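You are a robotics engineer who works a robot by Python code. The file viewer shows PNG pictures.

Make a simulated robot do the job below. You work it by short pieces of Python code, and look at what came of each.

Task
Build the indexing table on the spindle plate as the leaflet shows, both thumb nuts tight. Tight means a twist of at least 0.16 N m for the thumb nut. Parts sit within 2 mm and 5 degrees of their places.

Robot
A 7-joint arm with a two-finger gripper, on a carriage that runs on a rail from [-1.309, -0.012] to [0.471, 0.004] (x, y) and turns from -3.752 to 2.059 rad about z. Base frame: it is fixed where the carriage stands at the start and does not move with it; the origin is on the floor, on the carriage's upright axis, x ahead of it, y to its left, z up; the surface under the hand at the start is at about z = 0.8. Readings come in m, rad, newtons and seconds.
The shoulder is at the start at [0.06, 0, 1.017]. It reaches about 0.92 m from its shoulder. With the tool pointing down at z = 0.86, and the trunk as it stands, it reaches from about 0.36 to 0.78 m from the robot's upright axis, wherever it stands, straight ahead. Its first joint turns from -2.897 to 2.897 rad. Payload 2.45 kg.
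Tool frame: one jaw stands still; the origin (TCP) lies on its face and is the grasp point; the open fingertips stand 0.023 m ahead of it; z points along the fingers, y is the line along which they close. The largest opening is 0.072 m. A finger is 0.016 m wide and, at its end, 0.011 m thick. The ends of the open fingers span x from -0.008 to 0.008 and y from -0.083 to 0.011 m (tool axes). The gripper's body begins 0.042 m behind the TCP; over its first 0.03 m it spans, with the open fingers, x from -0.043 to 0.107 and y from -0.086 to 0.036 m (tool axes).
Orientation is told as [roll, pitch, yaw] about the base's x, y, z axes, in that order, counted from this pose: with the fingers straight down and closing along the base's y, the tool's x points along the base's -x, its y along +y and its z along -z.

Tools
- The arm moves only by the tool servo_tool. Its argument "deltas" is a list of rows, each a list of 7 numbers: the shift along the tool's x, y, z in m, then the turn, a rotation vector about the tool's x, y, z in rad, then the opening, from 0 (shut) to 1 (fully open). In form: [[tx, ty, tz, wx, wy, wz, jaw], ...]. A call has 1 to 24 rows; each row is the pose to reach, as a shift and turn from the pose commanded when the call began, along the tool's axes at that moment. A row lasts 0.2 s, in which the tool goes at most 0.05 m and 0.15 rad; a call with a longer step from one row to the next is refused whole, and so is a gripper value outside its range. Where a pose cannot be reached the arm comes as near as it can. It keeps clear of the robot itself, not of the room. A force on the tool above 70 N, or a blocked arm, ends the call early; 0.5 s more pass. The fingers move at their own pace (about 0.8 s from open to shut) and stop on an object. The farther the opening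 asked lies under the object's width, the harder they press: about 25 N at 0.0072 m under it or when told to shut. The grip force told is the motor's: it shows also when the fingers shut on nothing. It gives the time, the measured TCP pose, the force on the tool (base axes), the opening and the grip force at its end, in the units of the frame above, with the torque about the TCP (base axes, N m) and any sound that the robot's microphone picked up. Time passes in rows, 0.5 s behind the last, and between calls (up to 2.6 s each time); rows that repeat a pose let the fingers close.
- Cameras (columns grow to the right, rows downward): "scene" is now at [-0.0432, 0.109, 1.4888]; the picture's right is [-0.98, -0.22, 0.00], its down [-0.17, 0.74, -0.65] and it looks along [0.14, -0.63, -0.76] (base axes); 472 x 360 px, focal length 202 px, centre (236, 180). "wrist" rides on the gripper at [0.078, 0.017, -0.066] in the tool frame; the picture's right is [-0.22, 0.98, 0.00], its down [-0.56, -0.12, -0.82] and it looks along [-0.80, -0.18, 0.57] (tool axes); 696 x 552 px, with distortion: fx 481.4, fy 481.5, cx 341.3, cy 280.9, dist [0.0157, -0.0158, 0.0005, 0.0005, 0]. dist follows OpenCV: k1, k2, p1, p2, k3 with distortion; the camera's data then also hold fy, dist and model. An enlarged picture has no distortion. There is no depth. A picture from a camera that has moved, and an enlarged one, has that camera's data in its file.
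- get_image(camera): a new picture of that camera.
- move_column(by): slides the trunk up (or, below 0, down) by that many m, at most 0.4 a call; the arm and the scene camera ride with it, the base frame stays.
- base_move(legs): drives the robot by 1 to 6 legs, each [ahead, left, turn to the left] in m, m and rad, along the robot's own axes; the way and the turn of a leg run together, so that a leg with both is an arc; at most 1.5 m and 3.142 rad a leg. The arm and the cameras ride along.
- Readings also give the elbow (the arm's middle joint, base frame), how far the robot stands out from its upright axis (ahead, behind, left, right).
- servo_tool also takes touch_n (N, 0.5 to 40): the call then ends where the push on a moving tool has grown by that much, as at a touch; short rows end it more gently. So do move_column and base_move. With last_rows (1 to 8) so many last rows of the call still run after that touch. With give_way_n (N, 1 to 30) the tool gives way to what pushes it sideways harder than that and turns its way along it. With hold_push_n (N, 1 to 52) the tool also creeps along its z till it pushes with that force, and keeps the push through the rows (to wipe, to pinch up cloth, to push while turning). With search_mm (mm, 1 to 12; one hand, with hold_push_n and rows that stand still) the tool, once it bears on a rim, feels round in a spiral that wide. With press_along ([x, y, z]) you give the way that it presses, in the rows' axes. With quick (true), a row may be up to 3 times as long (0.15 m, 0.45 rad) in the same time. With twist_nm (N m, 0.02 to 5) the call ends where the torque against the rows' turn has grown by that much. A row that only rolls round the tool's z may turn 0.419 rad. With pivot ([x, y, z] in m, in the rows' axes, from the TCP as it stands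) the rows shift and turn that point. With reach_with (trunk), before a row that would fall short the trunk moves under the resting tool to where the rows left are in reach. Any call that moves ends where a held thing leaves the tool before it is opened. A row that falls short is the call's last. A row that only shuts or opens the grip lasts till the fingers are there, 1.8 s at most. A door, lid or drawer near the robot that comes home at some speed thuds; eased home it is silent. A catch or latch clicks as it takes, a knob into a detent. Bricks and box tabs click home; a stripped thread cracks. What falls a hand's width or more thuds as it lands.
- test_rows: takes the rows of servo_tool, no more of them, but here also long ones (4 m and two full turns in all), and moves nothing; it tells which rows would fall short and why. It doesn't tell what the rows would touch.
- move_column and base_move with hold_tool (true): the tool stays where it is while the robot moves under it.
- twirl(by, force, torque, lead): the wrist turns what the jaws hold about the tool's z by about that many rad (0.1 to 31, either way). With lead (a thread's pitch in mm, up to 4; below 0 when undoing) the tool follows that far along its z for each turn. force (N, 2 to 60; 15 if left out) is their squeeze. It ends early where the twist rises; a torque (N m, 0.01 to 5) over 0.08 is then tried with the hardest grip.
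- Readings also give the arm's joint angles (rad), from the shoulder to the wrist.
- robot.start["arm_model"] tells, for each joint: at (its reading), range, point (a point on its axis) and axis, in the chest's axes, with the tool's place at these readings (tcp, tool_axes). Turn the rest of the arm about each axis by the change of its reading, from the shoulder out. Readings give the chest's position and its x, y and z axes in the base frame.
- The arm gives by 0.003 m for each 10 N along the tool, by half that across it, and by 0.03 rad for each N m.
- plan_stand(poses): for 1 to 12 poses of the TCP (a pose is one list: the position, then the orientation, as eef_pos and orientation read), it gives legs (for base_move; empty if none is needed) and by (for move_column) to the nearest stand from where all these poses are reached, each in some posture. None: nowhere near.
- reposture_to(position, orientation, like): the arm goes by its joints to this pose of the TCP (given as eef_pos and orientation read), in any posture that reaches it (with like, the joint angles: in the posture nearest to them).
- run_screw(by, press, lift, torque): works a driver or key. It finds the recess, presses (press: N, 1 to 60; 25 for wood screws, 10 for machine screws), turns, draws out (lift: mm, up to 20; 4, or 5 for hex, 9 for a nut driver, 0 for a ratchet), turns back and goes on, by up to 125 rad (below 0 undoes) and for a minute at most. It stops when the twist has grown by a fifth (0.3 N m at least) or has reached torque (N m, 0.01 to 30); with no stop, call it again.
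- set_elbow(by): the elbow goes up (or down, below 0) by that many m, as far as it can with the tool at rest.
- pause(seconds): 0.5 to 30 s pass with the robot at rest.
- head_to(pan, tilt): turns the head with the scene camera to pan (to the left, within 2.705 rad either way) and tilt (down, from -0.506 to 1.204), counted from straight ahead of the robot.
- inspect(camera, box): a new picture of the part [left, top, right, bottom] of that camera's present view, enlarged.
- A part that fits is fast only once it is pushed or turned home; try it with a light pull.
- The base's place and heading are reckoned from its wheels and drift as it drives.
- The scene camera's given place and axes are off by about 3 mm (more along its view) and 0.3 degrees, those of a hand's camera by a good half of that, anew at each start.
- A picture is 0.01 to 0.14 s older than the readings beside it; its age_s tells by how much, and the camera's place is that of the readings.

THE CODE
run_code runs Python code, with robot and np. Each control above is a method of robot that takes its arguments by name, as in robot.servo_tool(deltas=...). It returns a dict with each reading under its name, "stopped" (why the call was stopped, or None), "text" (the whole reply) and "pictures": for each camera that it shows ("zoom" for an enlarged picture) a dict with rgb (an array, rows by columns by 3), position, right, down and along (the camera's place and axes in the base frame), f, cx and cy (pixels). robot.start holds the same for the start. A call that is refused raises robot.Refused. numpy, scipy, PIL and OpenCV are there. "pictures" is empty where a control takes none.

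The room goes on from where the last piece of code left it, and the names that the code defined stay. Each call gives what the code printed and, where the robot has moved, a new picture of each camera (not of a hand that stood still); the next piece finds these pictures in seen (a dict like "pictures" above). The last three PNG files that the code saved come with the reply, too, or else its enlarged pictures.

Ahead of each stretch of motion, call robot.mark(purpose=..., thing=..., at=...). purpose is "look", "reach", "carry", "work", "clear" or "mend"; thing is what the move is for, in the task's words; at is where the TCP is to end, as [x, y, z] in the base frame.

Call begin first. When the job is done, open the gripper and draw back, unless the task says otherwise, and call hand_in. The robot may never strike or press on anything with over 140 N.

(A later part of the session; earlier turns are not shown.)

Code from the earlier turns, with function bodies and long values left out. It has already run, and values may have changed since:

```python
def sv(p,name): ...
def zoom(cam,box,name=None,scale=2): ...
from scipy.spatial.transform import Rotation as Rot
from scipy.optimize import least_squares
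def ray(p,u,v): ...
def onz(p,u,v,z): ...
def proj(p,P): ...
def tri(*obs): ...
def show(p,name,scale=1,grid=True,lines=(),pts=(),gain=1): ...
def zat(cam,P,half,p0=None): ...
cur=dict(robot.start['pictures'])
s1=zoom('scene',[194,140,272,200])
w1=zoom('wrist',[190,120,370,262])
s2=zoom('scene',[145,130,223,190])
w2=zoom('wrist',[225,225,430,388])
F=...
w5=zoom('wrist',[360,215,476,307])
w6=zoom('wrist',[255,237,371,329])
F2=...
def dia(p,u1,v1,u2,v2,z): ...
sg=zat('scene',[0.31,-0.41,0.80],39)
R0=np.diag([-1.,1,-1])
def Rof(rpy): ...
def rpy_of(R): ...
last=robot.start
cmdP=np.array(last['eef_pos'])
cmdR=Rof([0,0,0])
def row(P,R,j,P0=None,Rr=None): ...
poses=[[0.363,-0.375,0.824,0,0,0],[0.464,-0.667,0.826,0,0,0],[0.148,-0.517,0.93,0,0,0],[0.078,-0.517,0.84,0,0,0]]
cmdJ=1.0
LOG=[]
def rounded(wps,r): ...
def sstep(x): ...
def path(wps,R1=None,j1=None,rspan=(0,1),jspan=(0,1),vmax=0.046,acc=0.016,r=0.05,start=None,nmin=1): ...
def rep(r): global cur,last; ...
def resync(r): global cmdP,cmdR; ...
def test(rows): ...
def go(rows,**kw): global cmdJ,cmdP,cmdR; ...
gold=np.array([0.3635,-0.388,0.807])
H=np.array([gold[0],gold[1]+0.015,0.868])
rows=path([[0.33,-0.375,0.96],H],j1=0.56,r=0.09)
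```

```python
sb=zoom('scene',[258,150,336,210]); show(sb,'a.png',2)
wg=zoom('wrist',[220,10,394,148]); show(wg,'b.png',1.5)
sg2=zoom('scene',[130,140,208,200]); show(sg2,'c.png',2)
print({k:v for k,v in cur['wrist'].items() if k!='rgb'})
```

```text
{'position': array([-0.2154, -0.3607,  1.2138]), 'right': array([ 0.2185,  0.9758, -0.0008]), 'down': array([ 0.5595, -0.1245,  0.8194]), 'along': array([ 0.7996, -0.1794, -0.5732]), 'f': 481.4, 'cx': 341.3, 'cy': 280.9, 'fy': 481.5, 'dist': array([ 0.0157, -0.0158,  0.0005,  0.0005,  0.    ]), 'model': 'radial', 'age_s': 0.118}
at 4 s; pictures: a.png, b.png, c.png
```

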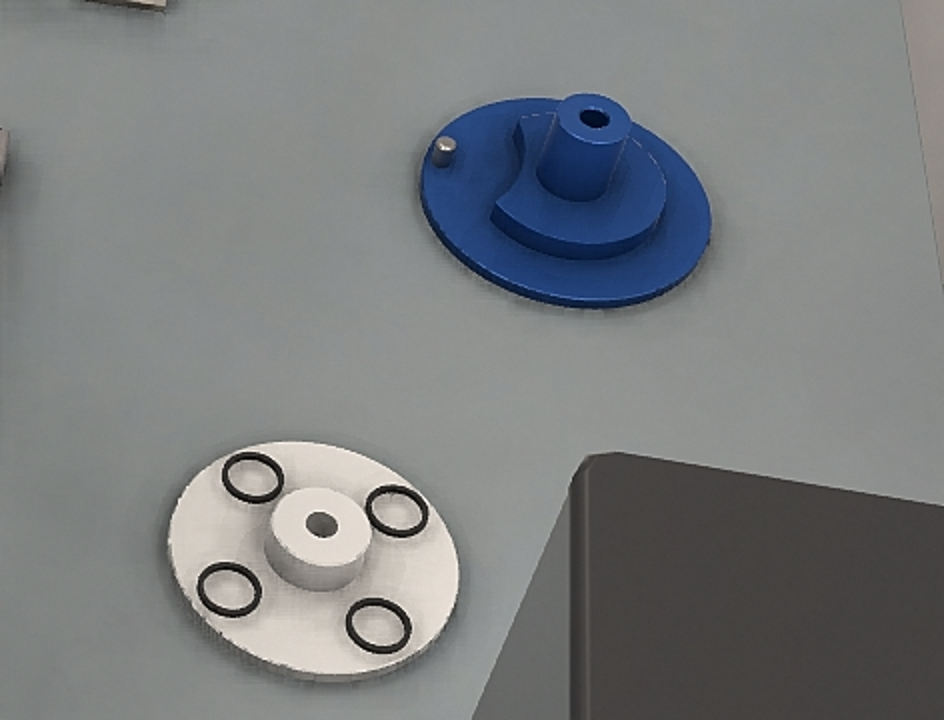

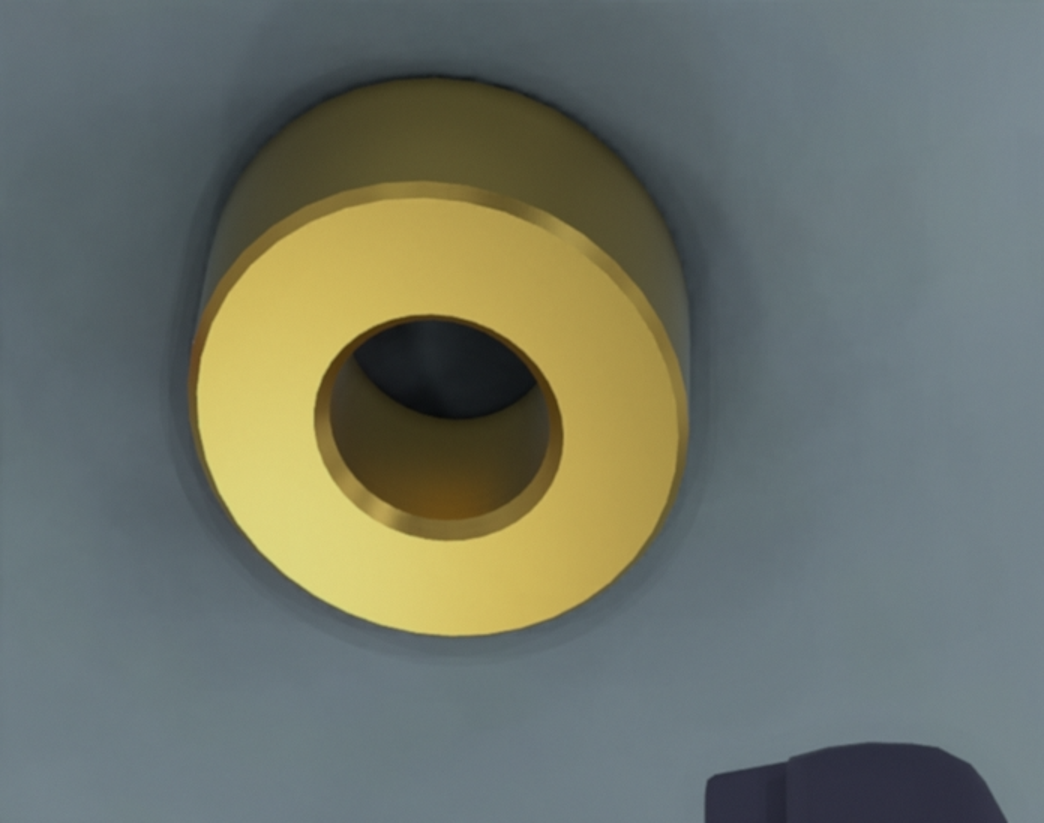

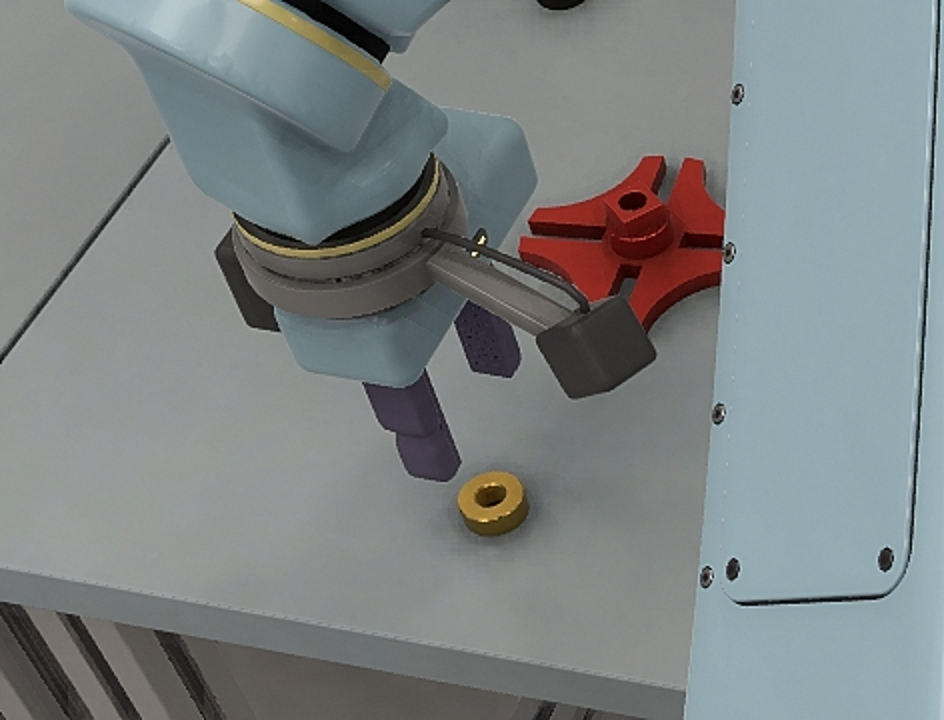

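```python
from scipy.ndimage import map_coordinates, gaussian_filter
def fresh():
    for c in ('scene','wrist'): cur[c]=robot.get_image(camera=c)['pictures'][c]
fresh()
def circ(C,r,n=90,a0=0,a1=2*np.pi,R=None):
    t=np.linspace(a0,a1,n); P=np.stack([r*np.cos(t),r*np.sin(t),0*t],-1)
    if R is not None: P=P@R.T
    return np.asarray(C)+P
def T2B(P,r=None):
    r=r or last; return np.array(r['eef_pos'])+np.asarray(P)@Rof(r['orientation']).T
def B2T(P,r=None):
    r=r or last; return (np.asarray(P)-np.array(r['eef_pos']))@Rof(r['orientation'])
def fitpts(p,uv,z,r=None):
    P=np.array([onz(p,u,v,z) for u,v in uv])[:,:2]
    def res(x): return np.linalg.norm(P-x[:2],axis=1)-(x[2] if r is None else r)
    c=P.mean(0); x0=[*c,np.linalg.norm(P-c,axis=1).mean()]
    s=least_squares(res,x0,loss='soft_l1',f_scale=0.0001)
    return np.array([s.x[0],s.x[1],z]),(s.x[2] if r is None else r),np.median(np.abs(res(s.x)))
def edgefit(p,C,r,win=6,arcs=((0,360),),fixr=False,it=3,sig=1.0,sign=0):
    img=gaussian_filter(np.asarray(p['rgb']).astype(float),(sig,sig,0)); C=np.array(C,float)
    t=np.concatenate([np.radians(np.arange(a,b,3.)) for a,b in arcs]); e=np.stack([np.cos(t),np.sin(t),0*t],-1)
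    H,W=img.shape[:2]
    for k in range(it):
        a=proj(p,C+r*e); b=proj(p,C+1.02*r*e); n=b-a; n/=np.linalg.norm(n,axis=1)[:,None]
        w=max(2,win/(1+k)); s=np.arange(-w,w+.01,.25); uv=[]
        for ai,ni in zip(a,n):
            if not(w<ai[0]<W-w and w<ai[1]<H-w): continue
            q=ai+s[:,None]*ni
            pr=np.stack([map_coordinates(img[...,c],[q[:,1]-.5,q[:,0]-.5],order=3 if False else 1) for c in range(3)],-1)
            gr=np.gradient(pr,axis=0); g=np.linalg.norm(gr,axis=1) if sign==0 else sign*gr.sum(1)
            g=gaussian_filter(g,2); uv.append(q[np.argmax(g)])
        C,r,err=fitpts(p,uv,C[2],r if fixr else None)
    return C,r,err
for z in (0.805,0.806,0.807,0.808,0.809):
    c=onz(wg,439/1.5,427/1.5,z); print(z,edgefit(wg,c,0.0060*(0.933-z)/0.126,win=5,sign=1),edgefit(wg,c,0.012,win=8,arcs=((-70,70),),sign=-1)[1])
print(tri((wg,439/1.5,427/1.5),(sg2,491/2,495/2)))
w=last['gripper_width']
print(proj(cur['wrist'],T2B([[.008,0,.023],[.008,-w,.023],[-.008,-w,.023],[-.008,0,.023]])))
wf=zoom('wrist',[120,110,420,348])
def fing(w): return [T2B([[.008,y,-.03],[.008,y,.023],[-.008,y,.023],[-.008,y,-.03]]) for y in (0,-w)]
show(wf,'a.png',1.5,lines=fing(w),gain=1.6)
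```

```text
0.805 (array([ 0.3628, -0.386 ,  0.805 ]), np.float64(0.006042141598844985), np.float64(9.744745427131378e-06)) 0.011643759743532243
0.806 (array([ 0.3622, -0.3857,  0.806 ]), np.float64(0.005994809916387865), np.float64(9.680038218728287e-06)) 0.011554702324345906
0.807 (array([ 0.3616, -0.3855,  0.807 ]), np.float64(0.005947604643147401), np.float64(9.603944979359475e-06)) 0.011462601290335654
0.808 (array([ 0.361 , -0.3852,  0.808 ]), np.float64(0.005900399404735385), np.float64(9.527849915656576e-06)) 0.011374202714181447
0.809 (array([ 0.3604, -0.385 ,  0.809 ]), np.float64(0.005853481182946488), np.float64(9.299859737788713e-06)) 0.011283404856638868
(array([ 0.3596, -0.3843,  0.8122]), [1.17, 1.17])
[[327.9142 145.7126]
 [168.3184 174.7246]
 [198.3791 218.3118]
 [343.064  194.8414]]
at 4 s; pictures: a.png
```

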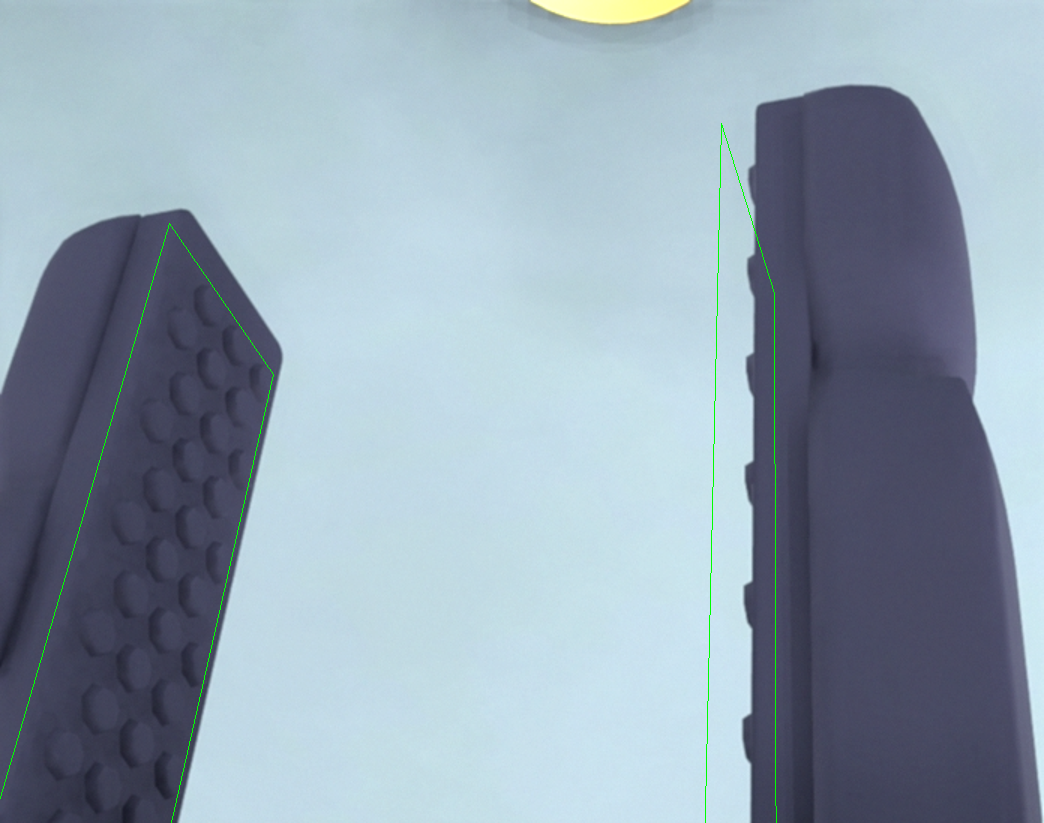

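```python
def ctype(p): return 'scene' if p['position'][2]>1.3 else 'wrist'
CAL={'scene':np.zeros(6),'wrist':np.zeros(6)}
def cor(p,x=None):
    x=CAL[ctype(p)] if x is None else x
    M=np.stack([p['right'],p['down'],p['along']],1).astype(float)
    U,_,Vt=np.linalg.svd(M); M=U@Vt
    q=dict(p); q['position']=np.array(p['position'])+M@x[:3]; M2=M@Rot.from_rotvec(x[3:]).as_matrix()
    q['right'],q['down'],q['along']=M2.T; return q
OBS=[]  # (pic,name,u,v,sigma in m)
for D in (F,F2):
    for k,v in D.items():
        sg_=0.0008 if k.startswith(('base','c_','sq','gold','sh','tip2','tipb')) or k=='tip' else 0.0004
        for p,u,vv in v: OBS.append((p,k,u,vv,sg_))
OBS+=[(wg,'gold',439/1.5,427/1.5,0.00015),(sg2,'gold',491/2,495/2,0.0004)]
r1=last; w=r1['gripper_width']
TOBS=[(wf,r1,[.008,.0006,.023],757/1.5,103/1.5,.0003),(wf,r1,[.008,-w-.0006,.023],188/1.5,207/1.5,.0003),(wf,r1,[-.008,-w-.0006,.023],285/1.5,354/1.5,.0003),
      (sg2,r1,[-.008,-w-.0006,.023],471/2,375/2,.0008),(sg2,r1,[.008,-w-.0006,.023],511/2,379/2,.0008)]
def bundle(extra=None,verbose=True):
    names=sorted({o[1] for o in OBS}); pics=[]
    for o in OBS:
        key=tuple(np.round(o[0]['position'],4))
        if ctype(o[0])=='wrist' and key not in pics: pics.append(key)
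    X0=[tri(*[(o[0],o[2],o[3]) for o in OBS if o[1]==n])[0] for n in names]
    def un(x): return {'scene':x[:6],'wrist':x[6:12]},x[12],x[13:13+6*len(pics)].reshape(-1,6),dict(zip(names,x[13+6*len(pics):].reshape(-1,3)))
    def res(x):
        C,dz,dp,X=un(x); out=[C['scene']/[.002,.002,.004,.004,.004,.004],C['wrist']/[.0015,.0015,.002,.002,.002,.002],[dz/.0004],(dp/[.0003,.0003,.0003,.001,.001,.001]).ravel()]
        for p,n,u,v,s in OBS:
            t=ctype(p); c=C[t]+(dp[pics.index(tuple(np.round(p['position'],4)))] if t=='wrist' else 0)
            q=cor(p,c); d=(X[n]-q['position'])@q['along']; out.append((proj(q,X[n])-[u,v])/q['f']*d/s)
        for p,r,P,u,v,s in TOBS:
            q=cor(p,C[ctype(p)]); Y=T2B(np.array(P)+[0,0,dz],r); d=(Y-q['position'])@q['along']; out.append((proj(q,Y)-[u,v])/q['f']*d/s)
        if extra: out.append(extra(X))
        return np.concatenate(out)
    s=least_squares(res,np.r_[np.zeros(13+6*len(pics)),np.ravel(X0)],x_scale=0.001,loss='soft_l1',f_scale=2)
    C,dz,dp,X=un(s.x); CAL.update(C)
    if verbose:
        print('cost',s.cost,len(s.fun),'cal',C,dz)
        for n in names: print(n,X[n])
    return X
def level(X):
    z=[X[k][2] for k in ('scr_bl','scr_fl','scr_br','scr_fr')]
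    return np.r_[(np.array(z)-np.mean(z))/.0002,(X['tipA'][2]-X['tipB'][2])/.0002,(X['nut1'][2]-X['nut2'][2])/.0002,(X['tipA']-X['baseA'])[:2]/.0002,(X['tipB']-X['baseB'])[:2]/.0002]
X=bundle(level)
q=cor(wg)
for z in (0.806,0.808,0.809,0.810):
    c=onz(q,439/1.5,427/1.5,z); print(z,edgefit(q,c,0.0060*(0.933-z)/0.126,win=5,sign=1))
c=X['gold']
show(q,'a.png',1.5,lines=[circ(c,0.006),circ(c-[0,0,.0005],0.012),circ(c-[0,0,.0085],0.012),circ(c-[0,0,.0095],0.012)])
```

```text
cost 7.149135711957534 141 cal {'scene': array([ 0.0005,  0.0003, -0.0022,  0.0009,  0.0018, -0.0013]), 'wrist': array([-0.0018,  0.0013, -0.0002, -0.0005,  0.0018,  0.    ])} 8.3829117024632e-05
baseA [ 0.146  -0.5281  0.8111]
baseB [ 0.0758 -0.5289  0.811 ]
black [ 0.4609 -0.6778  0.8152]
c_br [ 0.0019 -0.5974  0.8115]
c_fr [ 0.0003 -0.4598  0.8114]
gold [ 0.3609 -0.3869  0.8095]
nut1 [ 0.2545 -0.5989  0.8147]
nut2 [ 0.0693 -0.6512  0.8147]
red [ 0.3608 -0.5299  0.8268]
scr_bl [ 0.2115 -0.5874  0.8131]
scr_br [ 0.0116 -0.5893  0.8131]
scr_fl [ 0.2104 -0.4679  0.8131]
scr_fr [ 0.0104 -0.4698  0.8131]
shA [ 0.1458 -0.5278  0.8682]
shB [ 0.0758 -0.5289  0.8672]
sq1 [ 0.3703 -0.5272  0.8283]
sq2 [ 0.3589 -0.5174  0.8273]
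sq3 [ 0.3485 -0.5308  0.8267]
tip [ 0.3142 -0.5474  0.8071]
tip2 [ 0.3527 -0.578   0.8077]
tipA [ 0.1461 -0.5281  0.8822]
tipB [ 0.0758 -0.5289  0.8822]
tipb [ 0.3103 -0.5301  0.8075]
0.806 (array([ 0.3632, -0.3877,  0.806 ]), np.float64(0.006053754396707557), np.float64(8.868464388385802e-07))
0.808 (array([ 0.362 , -0.3872,  0.808 ]), np.float64(0.005959387571516371), np.float64(1.329188074250618e-06))
0.809 (array([ 0.3614, -0.387 ,  0.809 ]), np.float64(0.005912283468973643), np.float64(2.0910438516120837e-06))
0.81 (array([ 0.3608, -0.3867,  0.81  ]), np.float64(0.00586481619983196), np.float64(8.231233488524559e-07))
at 4 s; pictures: a.png
```

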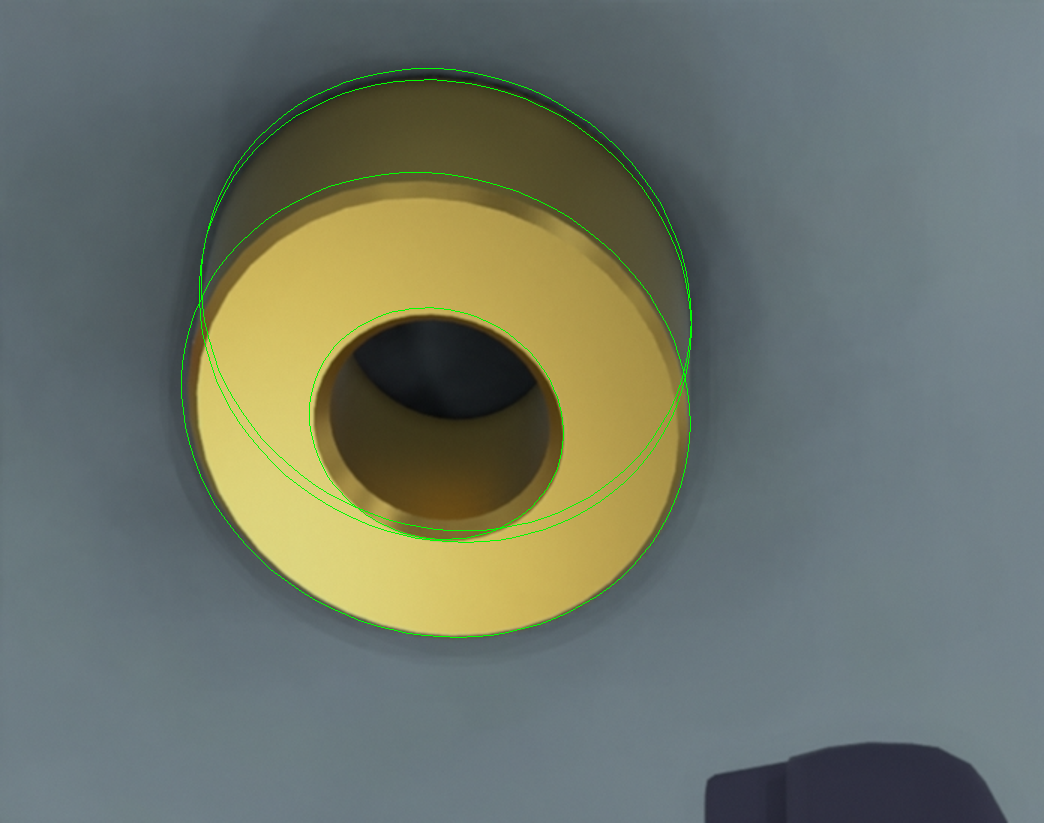

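```python
TAB=0.800
def off(): return cmdP-np.array(last['eef_pos'])
def hold(n,j=None,rows=None):
    P,R,J=rows[-1] if rows else (cmdP,cmdR,cmdJ)
    return [(P,R,J if j is None else j)]*n
def grasp(C,rad,ztcp,R=None,clear=0.002,o=None,via=()):
    R=cmdR if R is None else R; o=off() if o is None else o
    G=np.array([C[0],C[1],ztcp])+R[:,1]*rad+o
    D=G+R[:,1]*clear
    top=D.copy(); top[2]=min(cmdP[2]-0.004,D[2]+0.028)
    rows=path([*via,top,D],R1=R,rspan=(0,0.6),acc=0.009,r=0.012)
    jw=(2*rad+0.003)/0.072
    rows+=[(G+R[:,1]*0.0003,R,min(jw,cmdJ)),(G,R,0.0),(G,R,0.0)]
    return go(rows)
gold=np.array([0.3615,-0.3871,0.8087])
robot.mark(purpose='reach',thing='gold spacer',at=[0.3615,-0.3751,0.8255])
r=grasp(gold,0.012,0.8255,o=off()*0.7)
A=np.array([0.1462,-0.5281,0.8818]); B=np.array([0.0761,-0.5289,0.8818])
if 0.019<r['gripper_width']<0.026 and not r['stopped']:
    rg=r; fresh(); gh0=zoom('wrist',[200,90,380,233])
    robot.mark(purpose='carry',thing='gold spacer',at=[A[0],A[1]+0.012,0.843])
    H=np.array([A[0],A[1]+0.012,0.926])
    go(path([cmdP+[-0.01,-0.005,0.10],H+[0.03,0.02,0.012],H],r=0.06))
    fresh(); gh1=zoom('wrist',[190,40,430,230]); show(gh0,'a.png',1.5); show(gh1,'b.png',1.5)
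```

```text
stopped: None | t 5.7 pos [0.3608, -0.3756, 0.826] rpy [0.003, 0.001, 0.001] F [-0.5, -0.7, 0.0] M [-0.03, 0.01, 0.0] w 0.0226 g 24.8
  q [-1.644, -0.984, -2.265, 1.937, -1.346, 0.934, -0.22] chest [0.0001, 0.0007, 1.0178] | cmd [ 0.361  -0.3749  0.826 ] [0. 0. 0.]
  > joints allow a turn about the tool's z of: [3.316, -2.793]
stopped: stopped in row 7: the held thing left the tool; the commanded pose is now the measured one | t 7.4 pos [0.2874, -0.4216, 0.9331] rpy [0.003, -0.001, 0.001] F [0.0, -0.9, -0.3] M [-0.01, -0.06, -0.02] w 0.0 g 19.7
  q [-1.372, -0.817, -2.101, 1.906, -1.18, 1.127, -0.614] chest [-0.0015, 0.0002, 1.0164] | cmd [ 0.2874 -0.4216  0.9331] [0. 0. 0.]
  > joints allow a turn about the tool's z of: [3.84, -2.443]
  > stopped in row 7: the held thing left the tool; the commanded pose is now the measured one
at 7 s; pictures: scene, wrist, a.png, b.png
```

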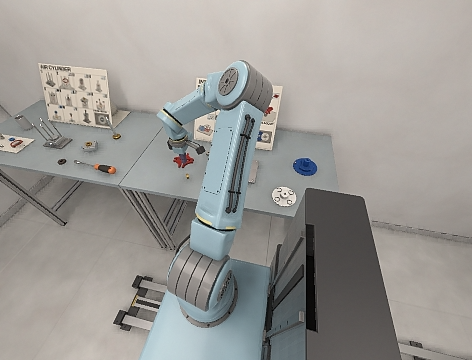

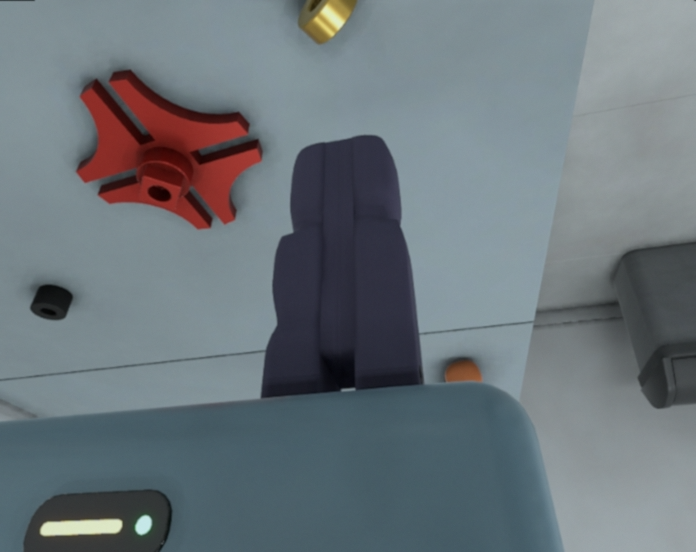

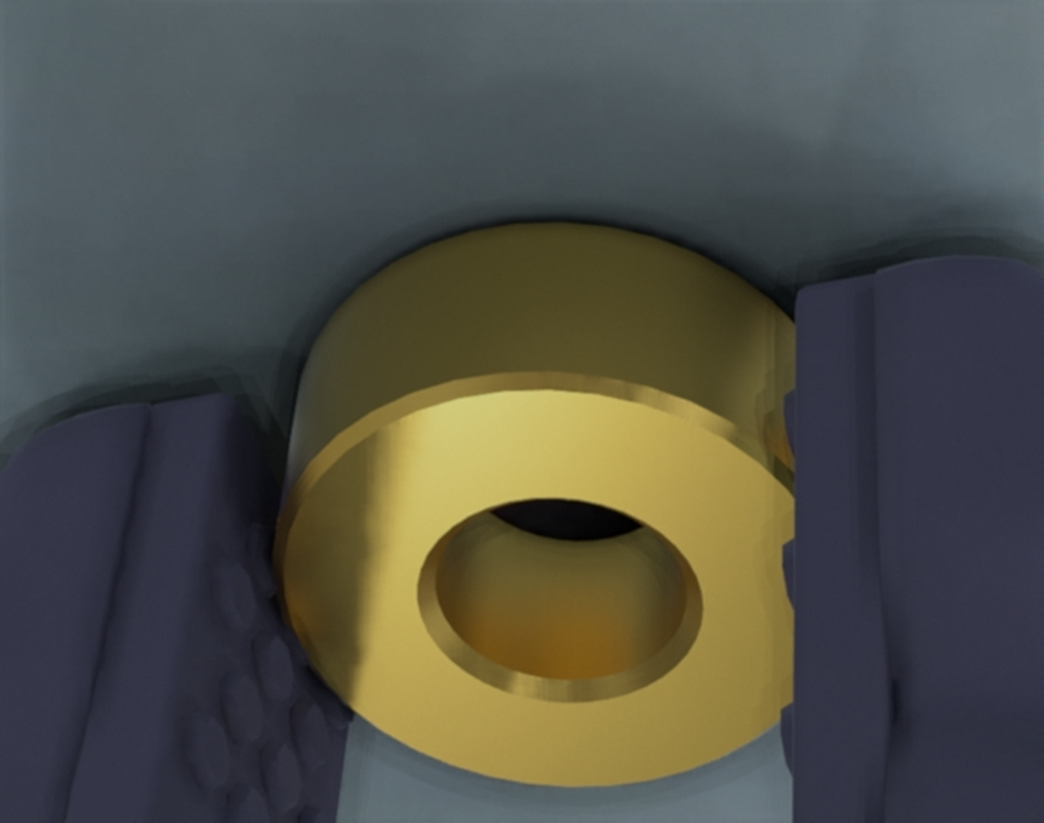

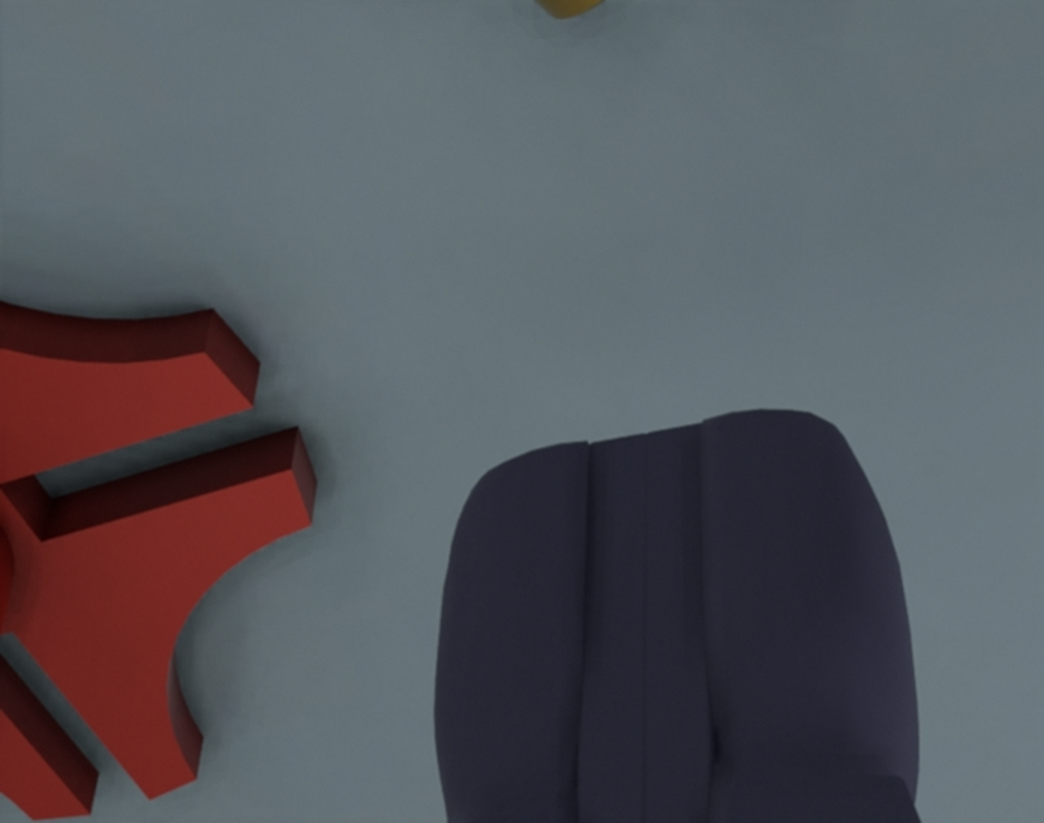

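```python
fresh()
wz=zoom('wrist',[260,0,400,110]); show(wz,'a.png',1)
sz=zoom('scene',[150,145,228,205]); show(sz,'b.png',2)
show(cur['wrist'],'c.png')
print(wz['age_s'],seen['wrist']['age_s'])
```

```text
0.127 0.127
at 7 s; pictures: a.png, b.png, c.png
```

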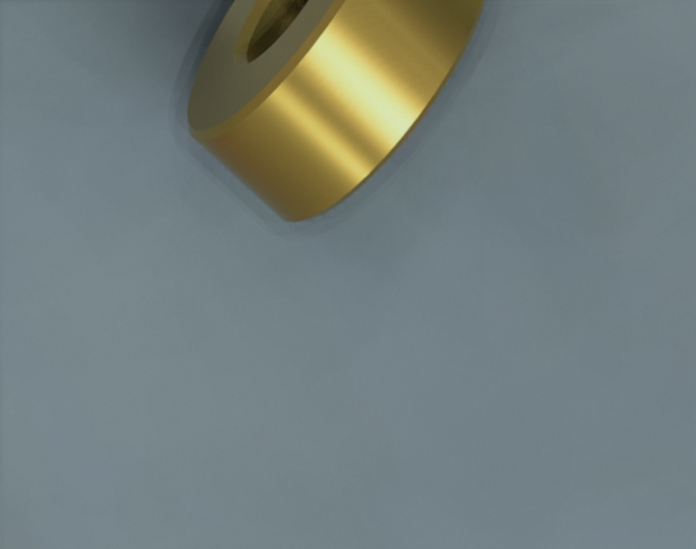

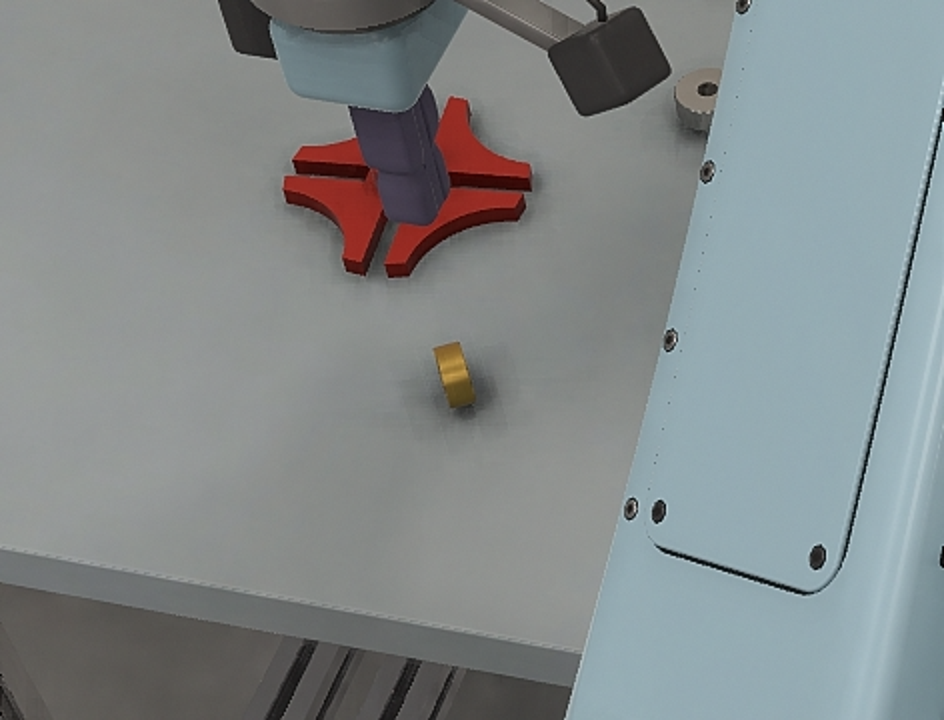

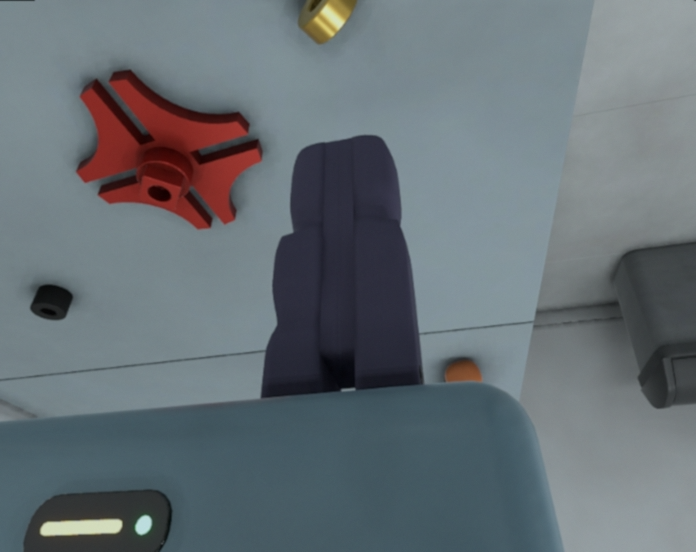

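```python
q=cor(gh0)
for z in (0.806,0.807,0.808,0.809,0.810):
    c=onz(q,560/1.5,598/1.5,z); C,rr,e=edgefit(q,c,0.00595*(0.892-z)/0.084,win=6,sign=1,arcs=((100,260),(-80,80))); print(z,C,rr,B2T(C,rg))
# two close views of the same top face
qa=cor(wg); qb=cor(gh0)
Ca=edgefit(qa,[0.3614,-0.387,0.809],0.0059,win=4,sign=1)[0]; Cb=edgefit(qb,onz(qb,560/1.5,598/1.5,0.809),0.0059,win=6,sign=1)[0]
print(tri((qa,*proj(qa,Ca)),(qb,*proj(qb,Cb))))
c=Cb
w=rg['gripper_width']
show(q,'a.png',1.5,lines=[circ(c,0.0059),circ(c-[0,0,.0005],0.012),circ(c-[0,0,.0085],0.012),circ(c-[0,0,.0095],0.012)]+[T2B([[.008,y,-.03],[.008,y,.023],[-.008,y,.023],[-.008,y,-.03]],rg) for y in (0.0006,-w-.0006)])
# standing spacer
qs=cor(sz); qw=cor(wz)
cs=onz(qs,454/2,375/2,TAB+0.012); print('standing',cs)
def wheel(c,a,h=0.009):
    n=np.array([np.cos(a),np.sin(a),0]); M=np.stack([np.cross([0,0,1],n),[0,0,1],n],1)
    return [circ(c+n*s*h/2,0.012,R=M) for s in (-1,1)]
print(onz(qw,192,135,TAB+0.02),onz(qw,293,220,TAB+0.02))
a=np.radians(40)
show(qw,'b.png',1,lines=wheel(cs,a)); show(qs,'c.png',2,lines=wheel(cs,a))
```

```text
0.806 [ 0.3647 -0.3897  0.806 ] 0.00612022847211429 [-0.0039 -0.0142  0.02  ]
0.807 [ 0.3638 -0.3894  0.807 ] 0.006049215723972527 [-0.003  -0.0139  0.019 ]
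0.808 [ 0.3628 -0.3891  0.808 ] 0.0059787917678750056 [-0.002  -0.0135  0.018 ]
0.809 [ 0.3619 -0.3887  0.809 ] 0.005907668398782736 [-0.0011 -0.0132  0.017 ]
0.81 [ 0.3609 -0.3884  0.81  ] 0.005836709558076772 [-0.0001 -0.0128  0.016 ]
(array([ 0.3599, -0.3872,  0.8113]), [0.78, 0.78])
standing [ 0.2969 -0.4298  0.812 ]
[ 0.2956 -0.4416  0.82  ] [ 0.3035 -0.436   0.82  ]
at 7 s; pictures: a.png, b.png, c.png
```

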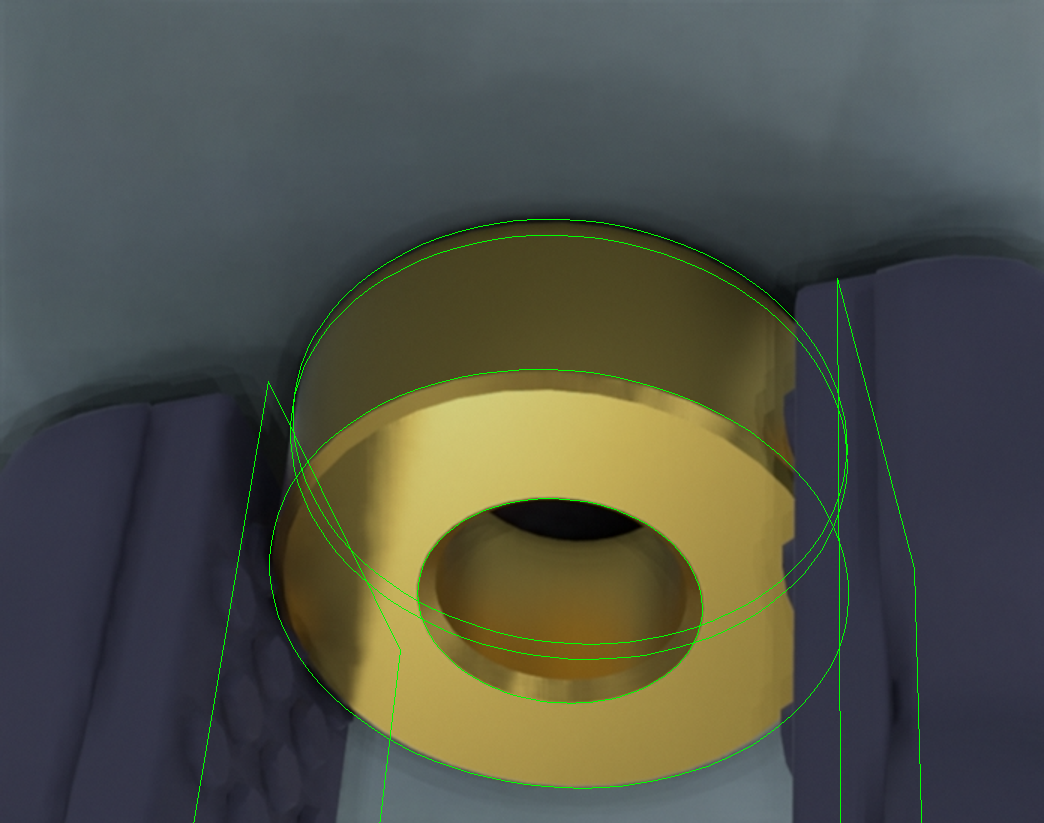

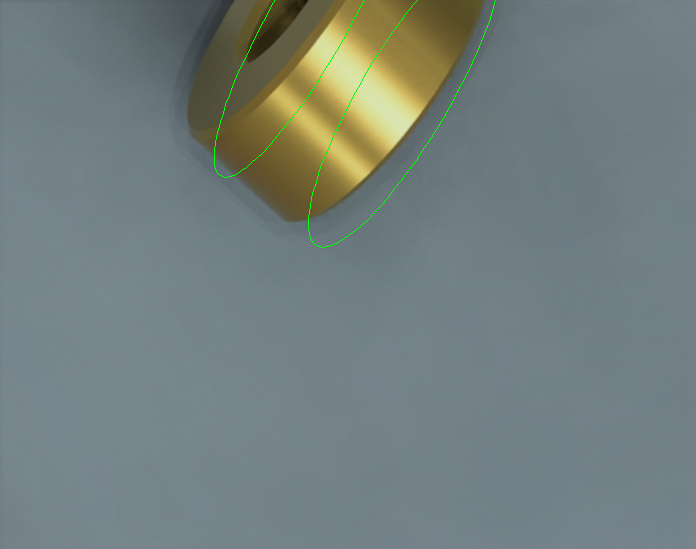

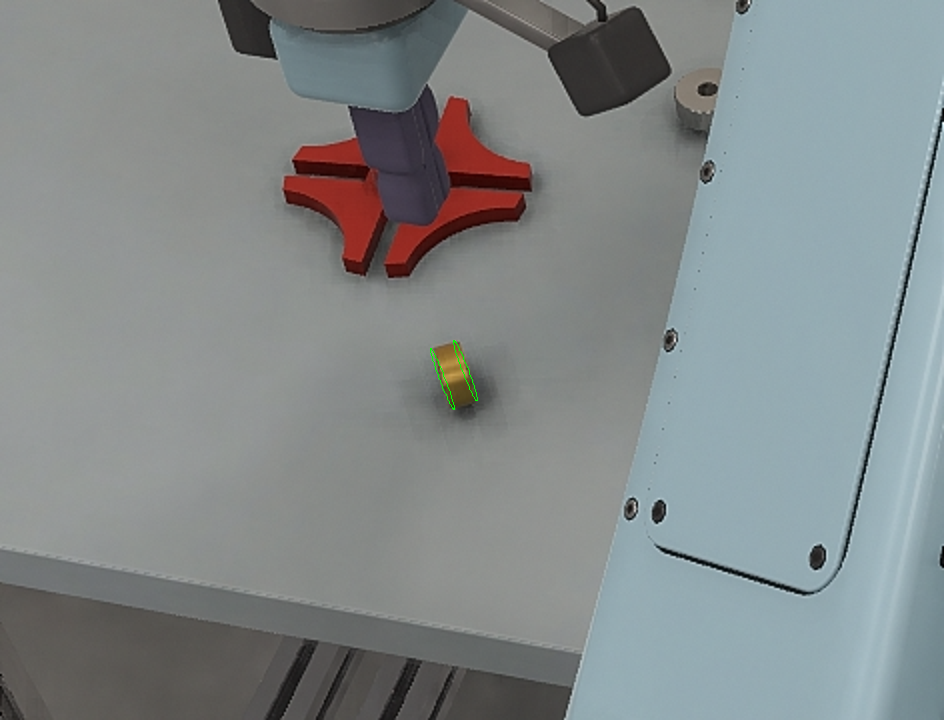

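```python
def camT(p,r):
    Rr=Rof(r['orientation']); return B2T(p['position'],r), Rr.T@p['right'], Rr.T@p['along']
print(camT(w1,robot.start)); print(camT(wf,r1)); print(camT(gh0,rg)); print(camT(wz,last))
print(gh0['cx'],gh0['cy'],gh0['f'],wf['cx'],wf['cy'],wf['f'])
print(rg['text'])
print(CAL, ctype(gh0))
for p,r in((wf,r1),(gh0,rg)):
    print(proj(cor(p),T2B([.008,.0006,.023],r)),proj(p,T2B([.008,.0006,.023],r)))
```

```text
(array([ 0.0779,  0.0165, -0.0655]), array([-0.2195,  0.9756,  0.002 ]), array([-0.7988, -0.1808,  0.5738]))
(array([ 0.0781,  0.0189, -0.0657]), array([-0.22  ,  0.9755, -0.0002]), array([-0.7988, -0.18  ,  0.574 ]))
(array([ 0.0777,  0.0172, -0.065 ]), array([-0.218 ,  0.9759,  0.0015]), array([-0.7994, -0.1793,  0.5734]))
(array([ 0.078 ,  0.0169, -0.064 ]), array([-0.2186,  0.9759,  0.0016]), array([-0.7982, -0.1798,  0.5748]))
545.1 733.3 1852.5 512.2 394.2 1112.1
time: 5.7
eef_pos: [0.3608, -0.3756, 0.826]
orientation: [0.003, 0.001, 0.001]
contact_force: [-0.5, -0.7, 0.0]
moment: [-0.03, 0.01, 0.0]
gripper_width: 0.0226
grip_force: 24.8
joint angles: [-1.644, -0.984, -2.265, 1.937, -1.346, 0.934, -0.22]
elbow: [0.1144, -0.3493, 1.2211]
joints allow a turn about the tool's z of: [3.316, -2.793]
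trunk travel left (down, up): [-0.5, 0.09]
robot x, y, heading: [0.0009, 0.0028, -0.002]
stands out: [0.682, 1.521, 0.219, 0.453]
chest position: [0.0001, 0.0007, 1.0178]
chest axes: [[1.0, 0.0, 0.0], [0.0, 1.0, 0.0], [0.0, 0.0, 1.0]]
head pan, tilt: [-1.351, 0.864]
{'scene': array([ 0.0005,  0.0003, -0.0022,  0.0009,  0.0018, -0.0013]), 'wrist': array([-0.0018,  0.0013, -0.0002, -0.0005,  0.0018,  0.    ])} wrist
[503.6924  67.9513] [487.1321  81.1104]
[558.6335 185.6021] [530.8992 207.7887]
at 7 s; pictures: none, as the robot has not moved
```

```python
for i in range(3):
    g=robot.get_image(camera='wrist'); print(g['text'], g.keys(), g['pictures']['wrist']['position'])
print(seen['wrist']['position'], last['eef_pos'], last['pictures'].keys())
print(last['text'])
```

```text
taken dict_keys(['stopped', 'text', 'taken', 'pictures']) [ 0.2093 -0.405   0.9971]
taken dict_keys(['stopped', 'text', 'taken', 'pictures']) [ 0.2093 -0.405   0.9971]
taken dict_keys(['stopped', 'text', 'taken', 'pictures']) [ 0.2093 -0.405   0.9971]
[ 0.2093 -0.405   0.9971] [0.2874, -0.4216, 0.9331] dict_keys([])
time: 7.4
eef_pos: [0.2874, -0.4216, 0.9331]
orientation: [0.003, -0.001, 0.001]
contact_force: [0.0, -0.9, -0.3]
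moment: [-0.01, -0.06, -0.02]
gripper_width: 0.0
grip_force: 19.7
joint angles: [-1.372, -0.817, -2.101, 1.906, -1.18, 1.127, -0.614]
elbow: [0.0308, -0.3071, 1.2822]
joints allow a turn about the tool's z of: [3.84, -2.443]
trunk travel left (down, up): [-0.5, 0.09]
robot x, y, heading: [0.0009, 0.0028, -0.002]
stands out: [0.682, 1.521, 0.219, 0.5]
chest position: [-0.0015, 0.0002, 1.0164]
chest axes: [[1.0, -0.0001, 0.0012], [0.0001, 1.0, 0.0004], [-0.0012, -0.0004, 1.0]]
head pan, tilt: [-1.351, 0.864]
stopped in row 7: the held thing left the tool; the commanded pose is now the measured one
at 7 s; pictures: none, as the robot has not moved
```

```python
for n,p in (('s1',s1),('sb',sb),('sg2',sg2),('sz',sz),('seen',seen['scene'])): print(n,p['position'],p['right'],p['along'])
for n,p in (('w1',w1),('wg',wg),('wf',wf),('gh0',gh0),('gh1',gh1),('wz',wz)): print(n,p['position'],p['right'],p['along'],p['age_s'])
print(LOG[0]['text'])
```

```text
s1 [-0.0432  0.109   1.4888] [-0.9759 -0.2182  0.    ] [ 0.1416 -0.6333 -0.7608]
sb [-0.043   0.109   1.4889] [-0.9759 -0.2183  0.0001] [ 0.1416 -0.6333 -0.7608]
sg2 [-0.043   0.109   1.4889] [-0.9759 -0.2183  0.0001] [ 0.1416 -0.6333 -0.7608]
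sz [-0.0448  0.1085  1.4888] [-0.976  -0.2178 -0.0012] [ 0.1422 -0.6331 -0.7609]
seen [-0.0448  0.1085  1.4888] [-0.976  -0.2178 -0.0012] [ 0.1422 -0.6331 -0.7609]
w1 [-0.2154 -0.3607  1.2138] [ 0.2185  0.9758 -0.0008] [ 0.7996 -0.1794 -0.5732] 0.118
wg [ 0.2861 -0.3545  0.9331] [0.219  0.9757 0.001 ] [ 0.7984 -0.1786 -0.575 ] 0.111
wf [ 0.2861 -0.3545  0.9331] [0.219  0.9757 0.001 ] [ 0.7984 -0.1786 -0.575 ] 0.111
gh0 [ 0.2831 -0.3587  0.8911] [0.217  0.9761 0.0012] [ 0.799  -0.1768 -0.5747] 0.117
gh1 [ 0.2093 -0.405   0.9971] [0.2176 0.9761 0.0015] [ 0.799  -0.1773 -0.5745] 0.127
wz [ 0.2093 -0.405   0.9971] [0.2176 0.9761 0.0015] [ 0.799  -0.1773 -0.5745] 0.127
time: 3.6
eef_pos: [0.3642, -0.3733, 0.8673]
orientation: [0.001, 0.001, 0.001]
contact_force: [-0.1, 0.6, 0.0]
moment: [-0.03, -0.02, 0.0]
gripper_width: 0.0401
grip_force: 0.0
joint angles: [-1.632, -0.901, -2.229, 1.936, -1.248, 0.979, -0.302]
elbow: [0.1131, -0.328, 1.25]
joints allow a turn about the tool's z of: [3.491, -2.618]
trunk travel left (down, up): [-0.5, 0.09]
robot x, y, heading: [0.0009, 0.0028, -0.002]
stands out: [0.682, 1.521, 0.218, 0.45]
chest position: [0.0002, 0.0007, 1.0179]
chest axes: [[1.0, 0.0, -0.0001], [0.0, 1.0, 0.0], [0.0001, 0.0, 1.0]]
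head pan, tilt: [-1.351, 0.864]
at 7 s; pictures: none, as the robot has not moved
```

```python
def frame(right,along):
    a=np.array(along,float);a/=np.linalg.norm(a); r=np.array(right,float); r-=a*(r@a); r/=np.linalg.norm(r); return np.stack([r,np.cross(a,r),a],1)
MC=frame([-0.2187,0.9758,0.0013],[-0.7988,-0.180,0.574]); PC=np.array([0.078,0.017,-0.0656])
def tp(p,x=None):   # the picture, in the tool frame
    q=dict(p); q['position']=PC; q['right'],q['down'],q['along']=MC.T; return cor(q,CAL['wrist'] if x is None else x)
def toolpose(p):
    M=frame(p['right'],p['along']); R=M@MC.T; return np.array(p['position'])-R@PC,R
def bp(p,P=None,R=None):   # the picture in the base frame, for a given tool pose
    if P is None: P=toolpose(p)[0]
    if R is None: R=toolpose(p)[1]
    q=tp(p); q['position']=P+R@q['position']
    for k in ('right','down','along'): q[k]=R@q[k]
    return q
w=0.0401
def res(x):
    q=tp(wf,np.r_[x[:3],0,0,0]); g=x[3]
    P=[[.008,g,.023],[.008,-w-g,.023],[-.008,-w-g,.023]]
    uv=np.array([[757,103],[188,207],[285,354]])/1.5
    return np.r_[((proj(q,P)-uv)/2).ravel(),x[:3]/[.0015,.0015,.002],(g-.0003)/.0003]
s=least_squares(res,np.zeros(4),x_scale=.001); print(s.x,s.fun)
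CAL['wrist']=np.r_[s.x[:3],0,0,0]
q=tp(gh0)
for z in (0.016,0.017,0.018,0.019,0.020):
    c=onz(q,560/1.5,598/1.5,z); print(z,edgefit(q,c,0.00595*(0.066+z)/0.084,win=6,sign=1,arcs=((100,260),(-80,80)))[:2])
# scene camera again, with looser wrist poses
OBS.append((gh0,'goldh',560/1.5,598/1.5,.0002)); OBS.pop()
def bundle2(extra=None,verbose=True):
    names=sorted({o[1] for o in OBS}); pics=[]
    for o in OBS:
        key=tuple(np.round(o[0]['position'],4))
        if key not in pics: pics.append(key)
    X0=[tri(*[(o[0],o[2],o[3]) for o in OBS if o[1]==n])[0] for n in names]
    def un(x): return x[:6],x[6:9],x[9:9+6*len(pics)].reshape(-1,6),dict(zip(names,x[9+6*len(pics):].reshape(-1,3)))
    def res(x):
        cs,rw,dp,X=un(x); out=[cs/[.002,.002,.004,.004,.004,.004],rw/.002,(dp/[.0007,.0007,.0007,.001,.001,.001]).ravel()]
        for p,n,u,v,s in OBS:
            c=(cs if ctype(p)=='scene' else np.r_[CAL['wrist'][:3],rw])+dp[pics.index(tuple(np.round(p['position'],4)))]
            q=cor(p,c); d=(X[n]-q['position'])@q['along']; out.append((proj(q,X[n])-[u,v])/q['f']*d/s)
        for p,r,P,u,v,s in TOBS:
            if ctype(p)=='scene':
                q=cor(p,cs); Y=T2B(P,r); d=(Y-q['position'])@q['along']; out.append((proj(q,Y)-[u,v])/q['f']*d/.001)
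        if extra: out.append(extra(X))
        return np.concatenate(out)
    s=least_squares(res,np.r_[np.zeros(9+6*len(pics)),np.ravel(X0)],x_scale=0.001,loss='soft_l1',f_scale=2)
    cs,rw,dp,X=un(s.x); CAL['scene']=cs
    print('cost',s.cost,cs,rw); print(dp)
    if verbose:
        for n in names: print(n,X[n])
    return X
X=bundle2(level)
qs=cor(sz); qw=bp(wz)
cs=onz(qs,454/2,375/2,0.811)+[-0.0005,-0.001,0]; a=np.radians(35); print(cs)
show(qw,'b.png',1,lines=wheel(cs,a)); show(qs,'c.png',2,lines=wheel(cs,a))
```

```text
[ 0.0002  0.0011 -0.0005  0.0006] [-0.37   -0.4452 -0.5408 -0.5638  1.0609  1.2642  0.1501  0.7183 -0.2504  0.8705]
0.016 (array([-0.0003, -0.0114,  0.016 ]), np.float64(0.005879064441185429))
0.017 (array([-0.0013, -0.0117,  0.017 ]), np.float64(0.0059498700670275444))
0.018 (array([-0.0022, -0.0121,  0.018 ]), np.float64(0.0060208988857910605))
0.019 (array([-0.0032, -0.0124,  0.019 ]), np.float64(0.00609204743238506))
0.02 (array([-0.0041, -0.0127,  0.02  ]), np.float64(0.00616343437610703))
cost 5.12374338899126 [ 0.0005  0.0004 -0.0026  0.0004  0.0018 -0.0001] [-0.0011  0.0013  0.0004]
[[-0.      0.0001 -0.0001 -0.     -0.0001 -0.    ]
 [ 0.0003  0.0002  0.0001 -0.0003  0.0005  0.0001]
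 [-0.0005 -0.0001 -0.0001  0.     -0.0001 -0.0001]
 [-0.      0.0002 -0.     -0.0004 -0.     -0.0001]]
baseA [ 0.1454 -0.5257  0.8128]
baseB [ 0.0753 -0.5264  0.8127]
black [ 0.4593 -0.6752  0.8171]
c_br [ 0.0017 -0.5947  0.8132]
c_fr [ 0.0002 -0.4575  0.813 ]
gold [ 0.3599 -0.3849  0.8111]
nut1 [ 0.2536 -0.5964  0.8165]
nut2 [ 0.0688 -0.6483  0.8164]
red [ 0.3597 -0.5276  0.8286]
scr_bl [ 0.2107 -0.5849  0.8148]
scr_br [ 0.0113 -0.5866  0.8148]
scr_fl [ 0.2097 -0.4658  0.8148]
scr_fr [ 0.0102 -0.4674  0.8148]
shA [ 0.1452 -0.5254  0.8698]
shB [ 0.0754 -0.5264  0.8688]
sq1 [ 0.3692 -0.525   0.8301]
sq2 [ 0.3578 -0.5152  0.8291]
sq3 [ 0.3474 -0.5286  0.8285]
tip [ 0.3132 -0.5451  0.8089]
tip2 [ 0.3516 -0.5757  0.8095]
tipA [ 0.1454 -0.5257  0.8837]
tipB [ 0.0753 -0.5264  0.8837]
tipb [ 0.3093 -0.5279  0.8093]
[ 0.2969 -0.4312  0.811 ]
at 7 s; pictures: b.png, c.png
```

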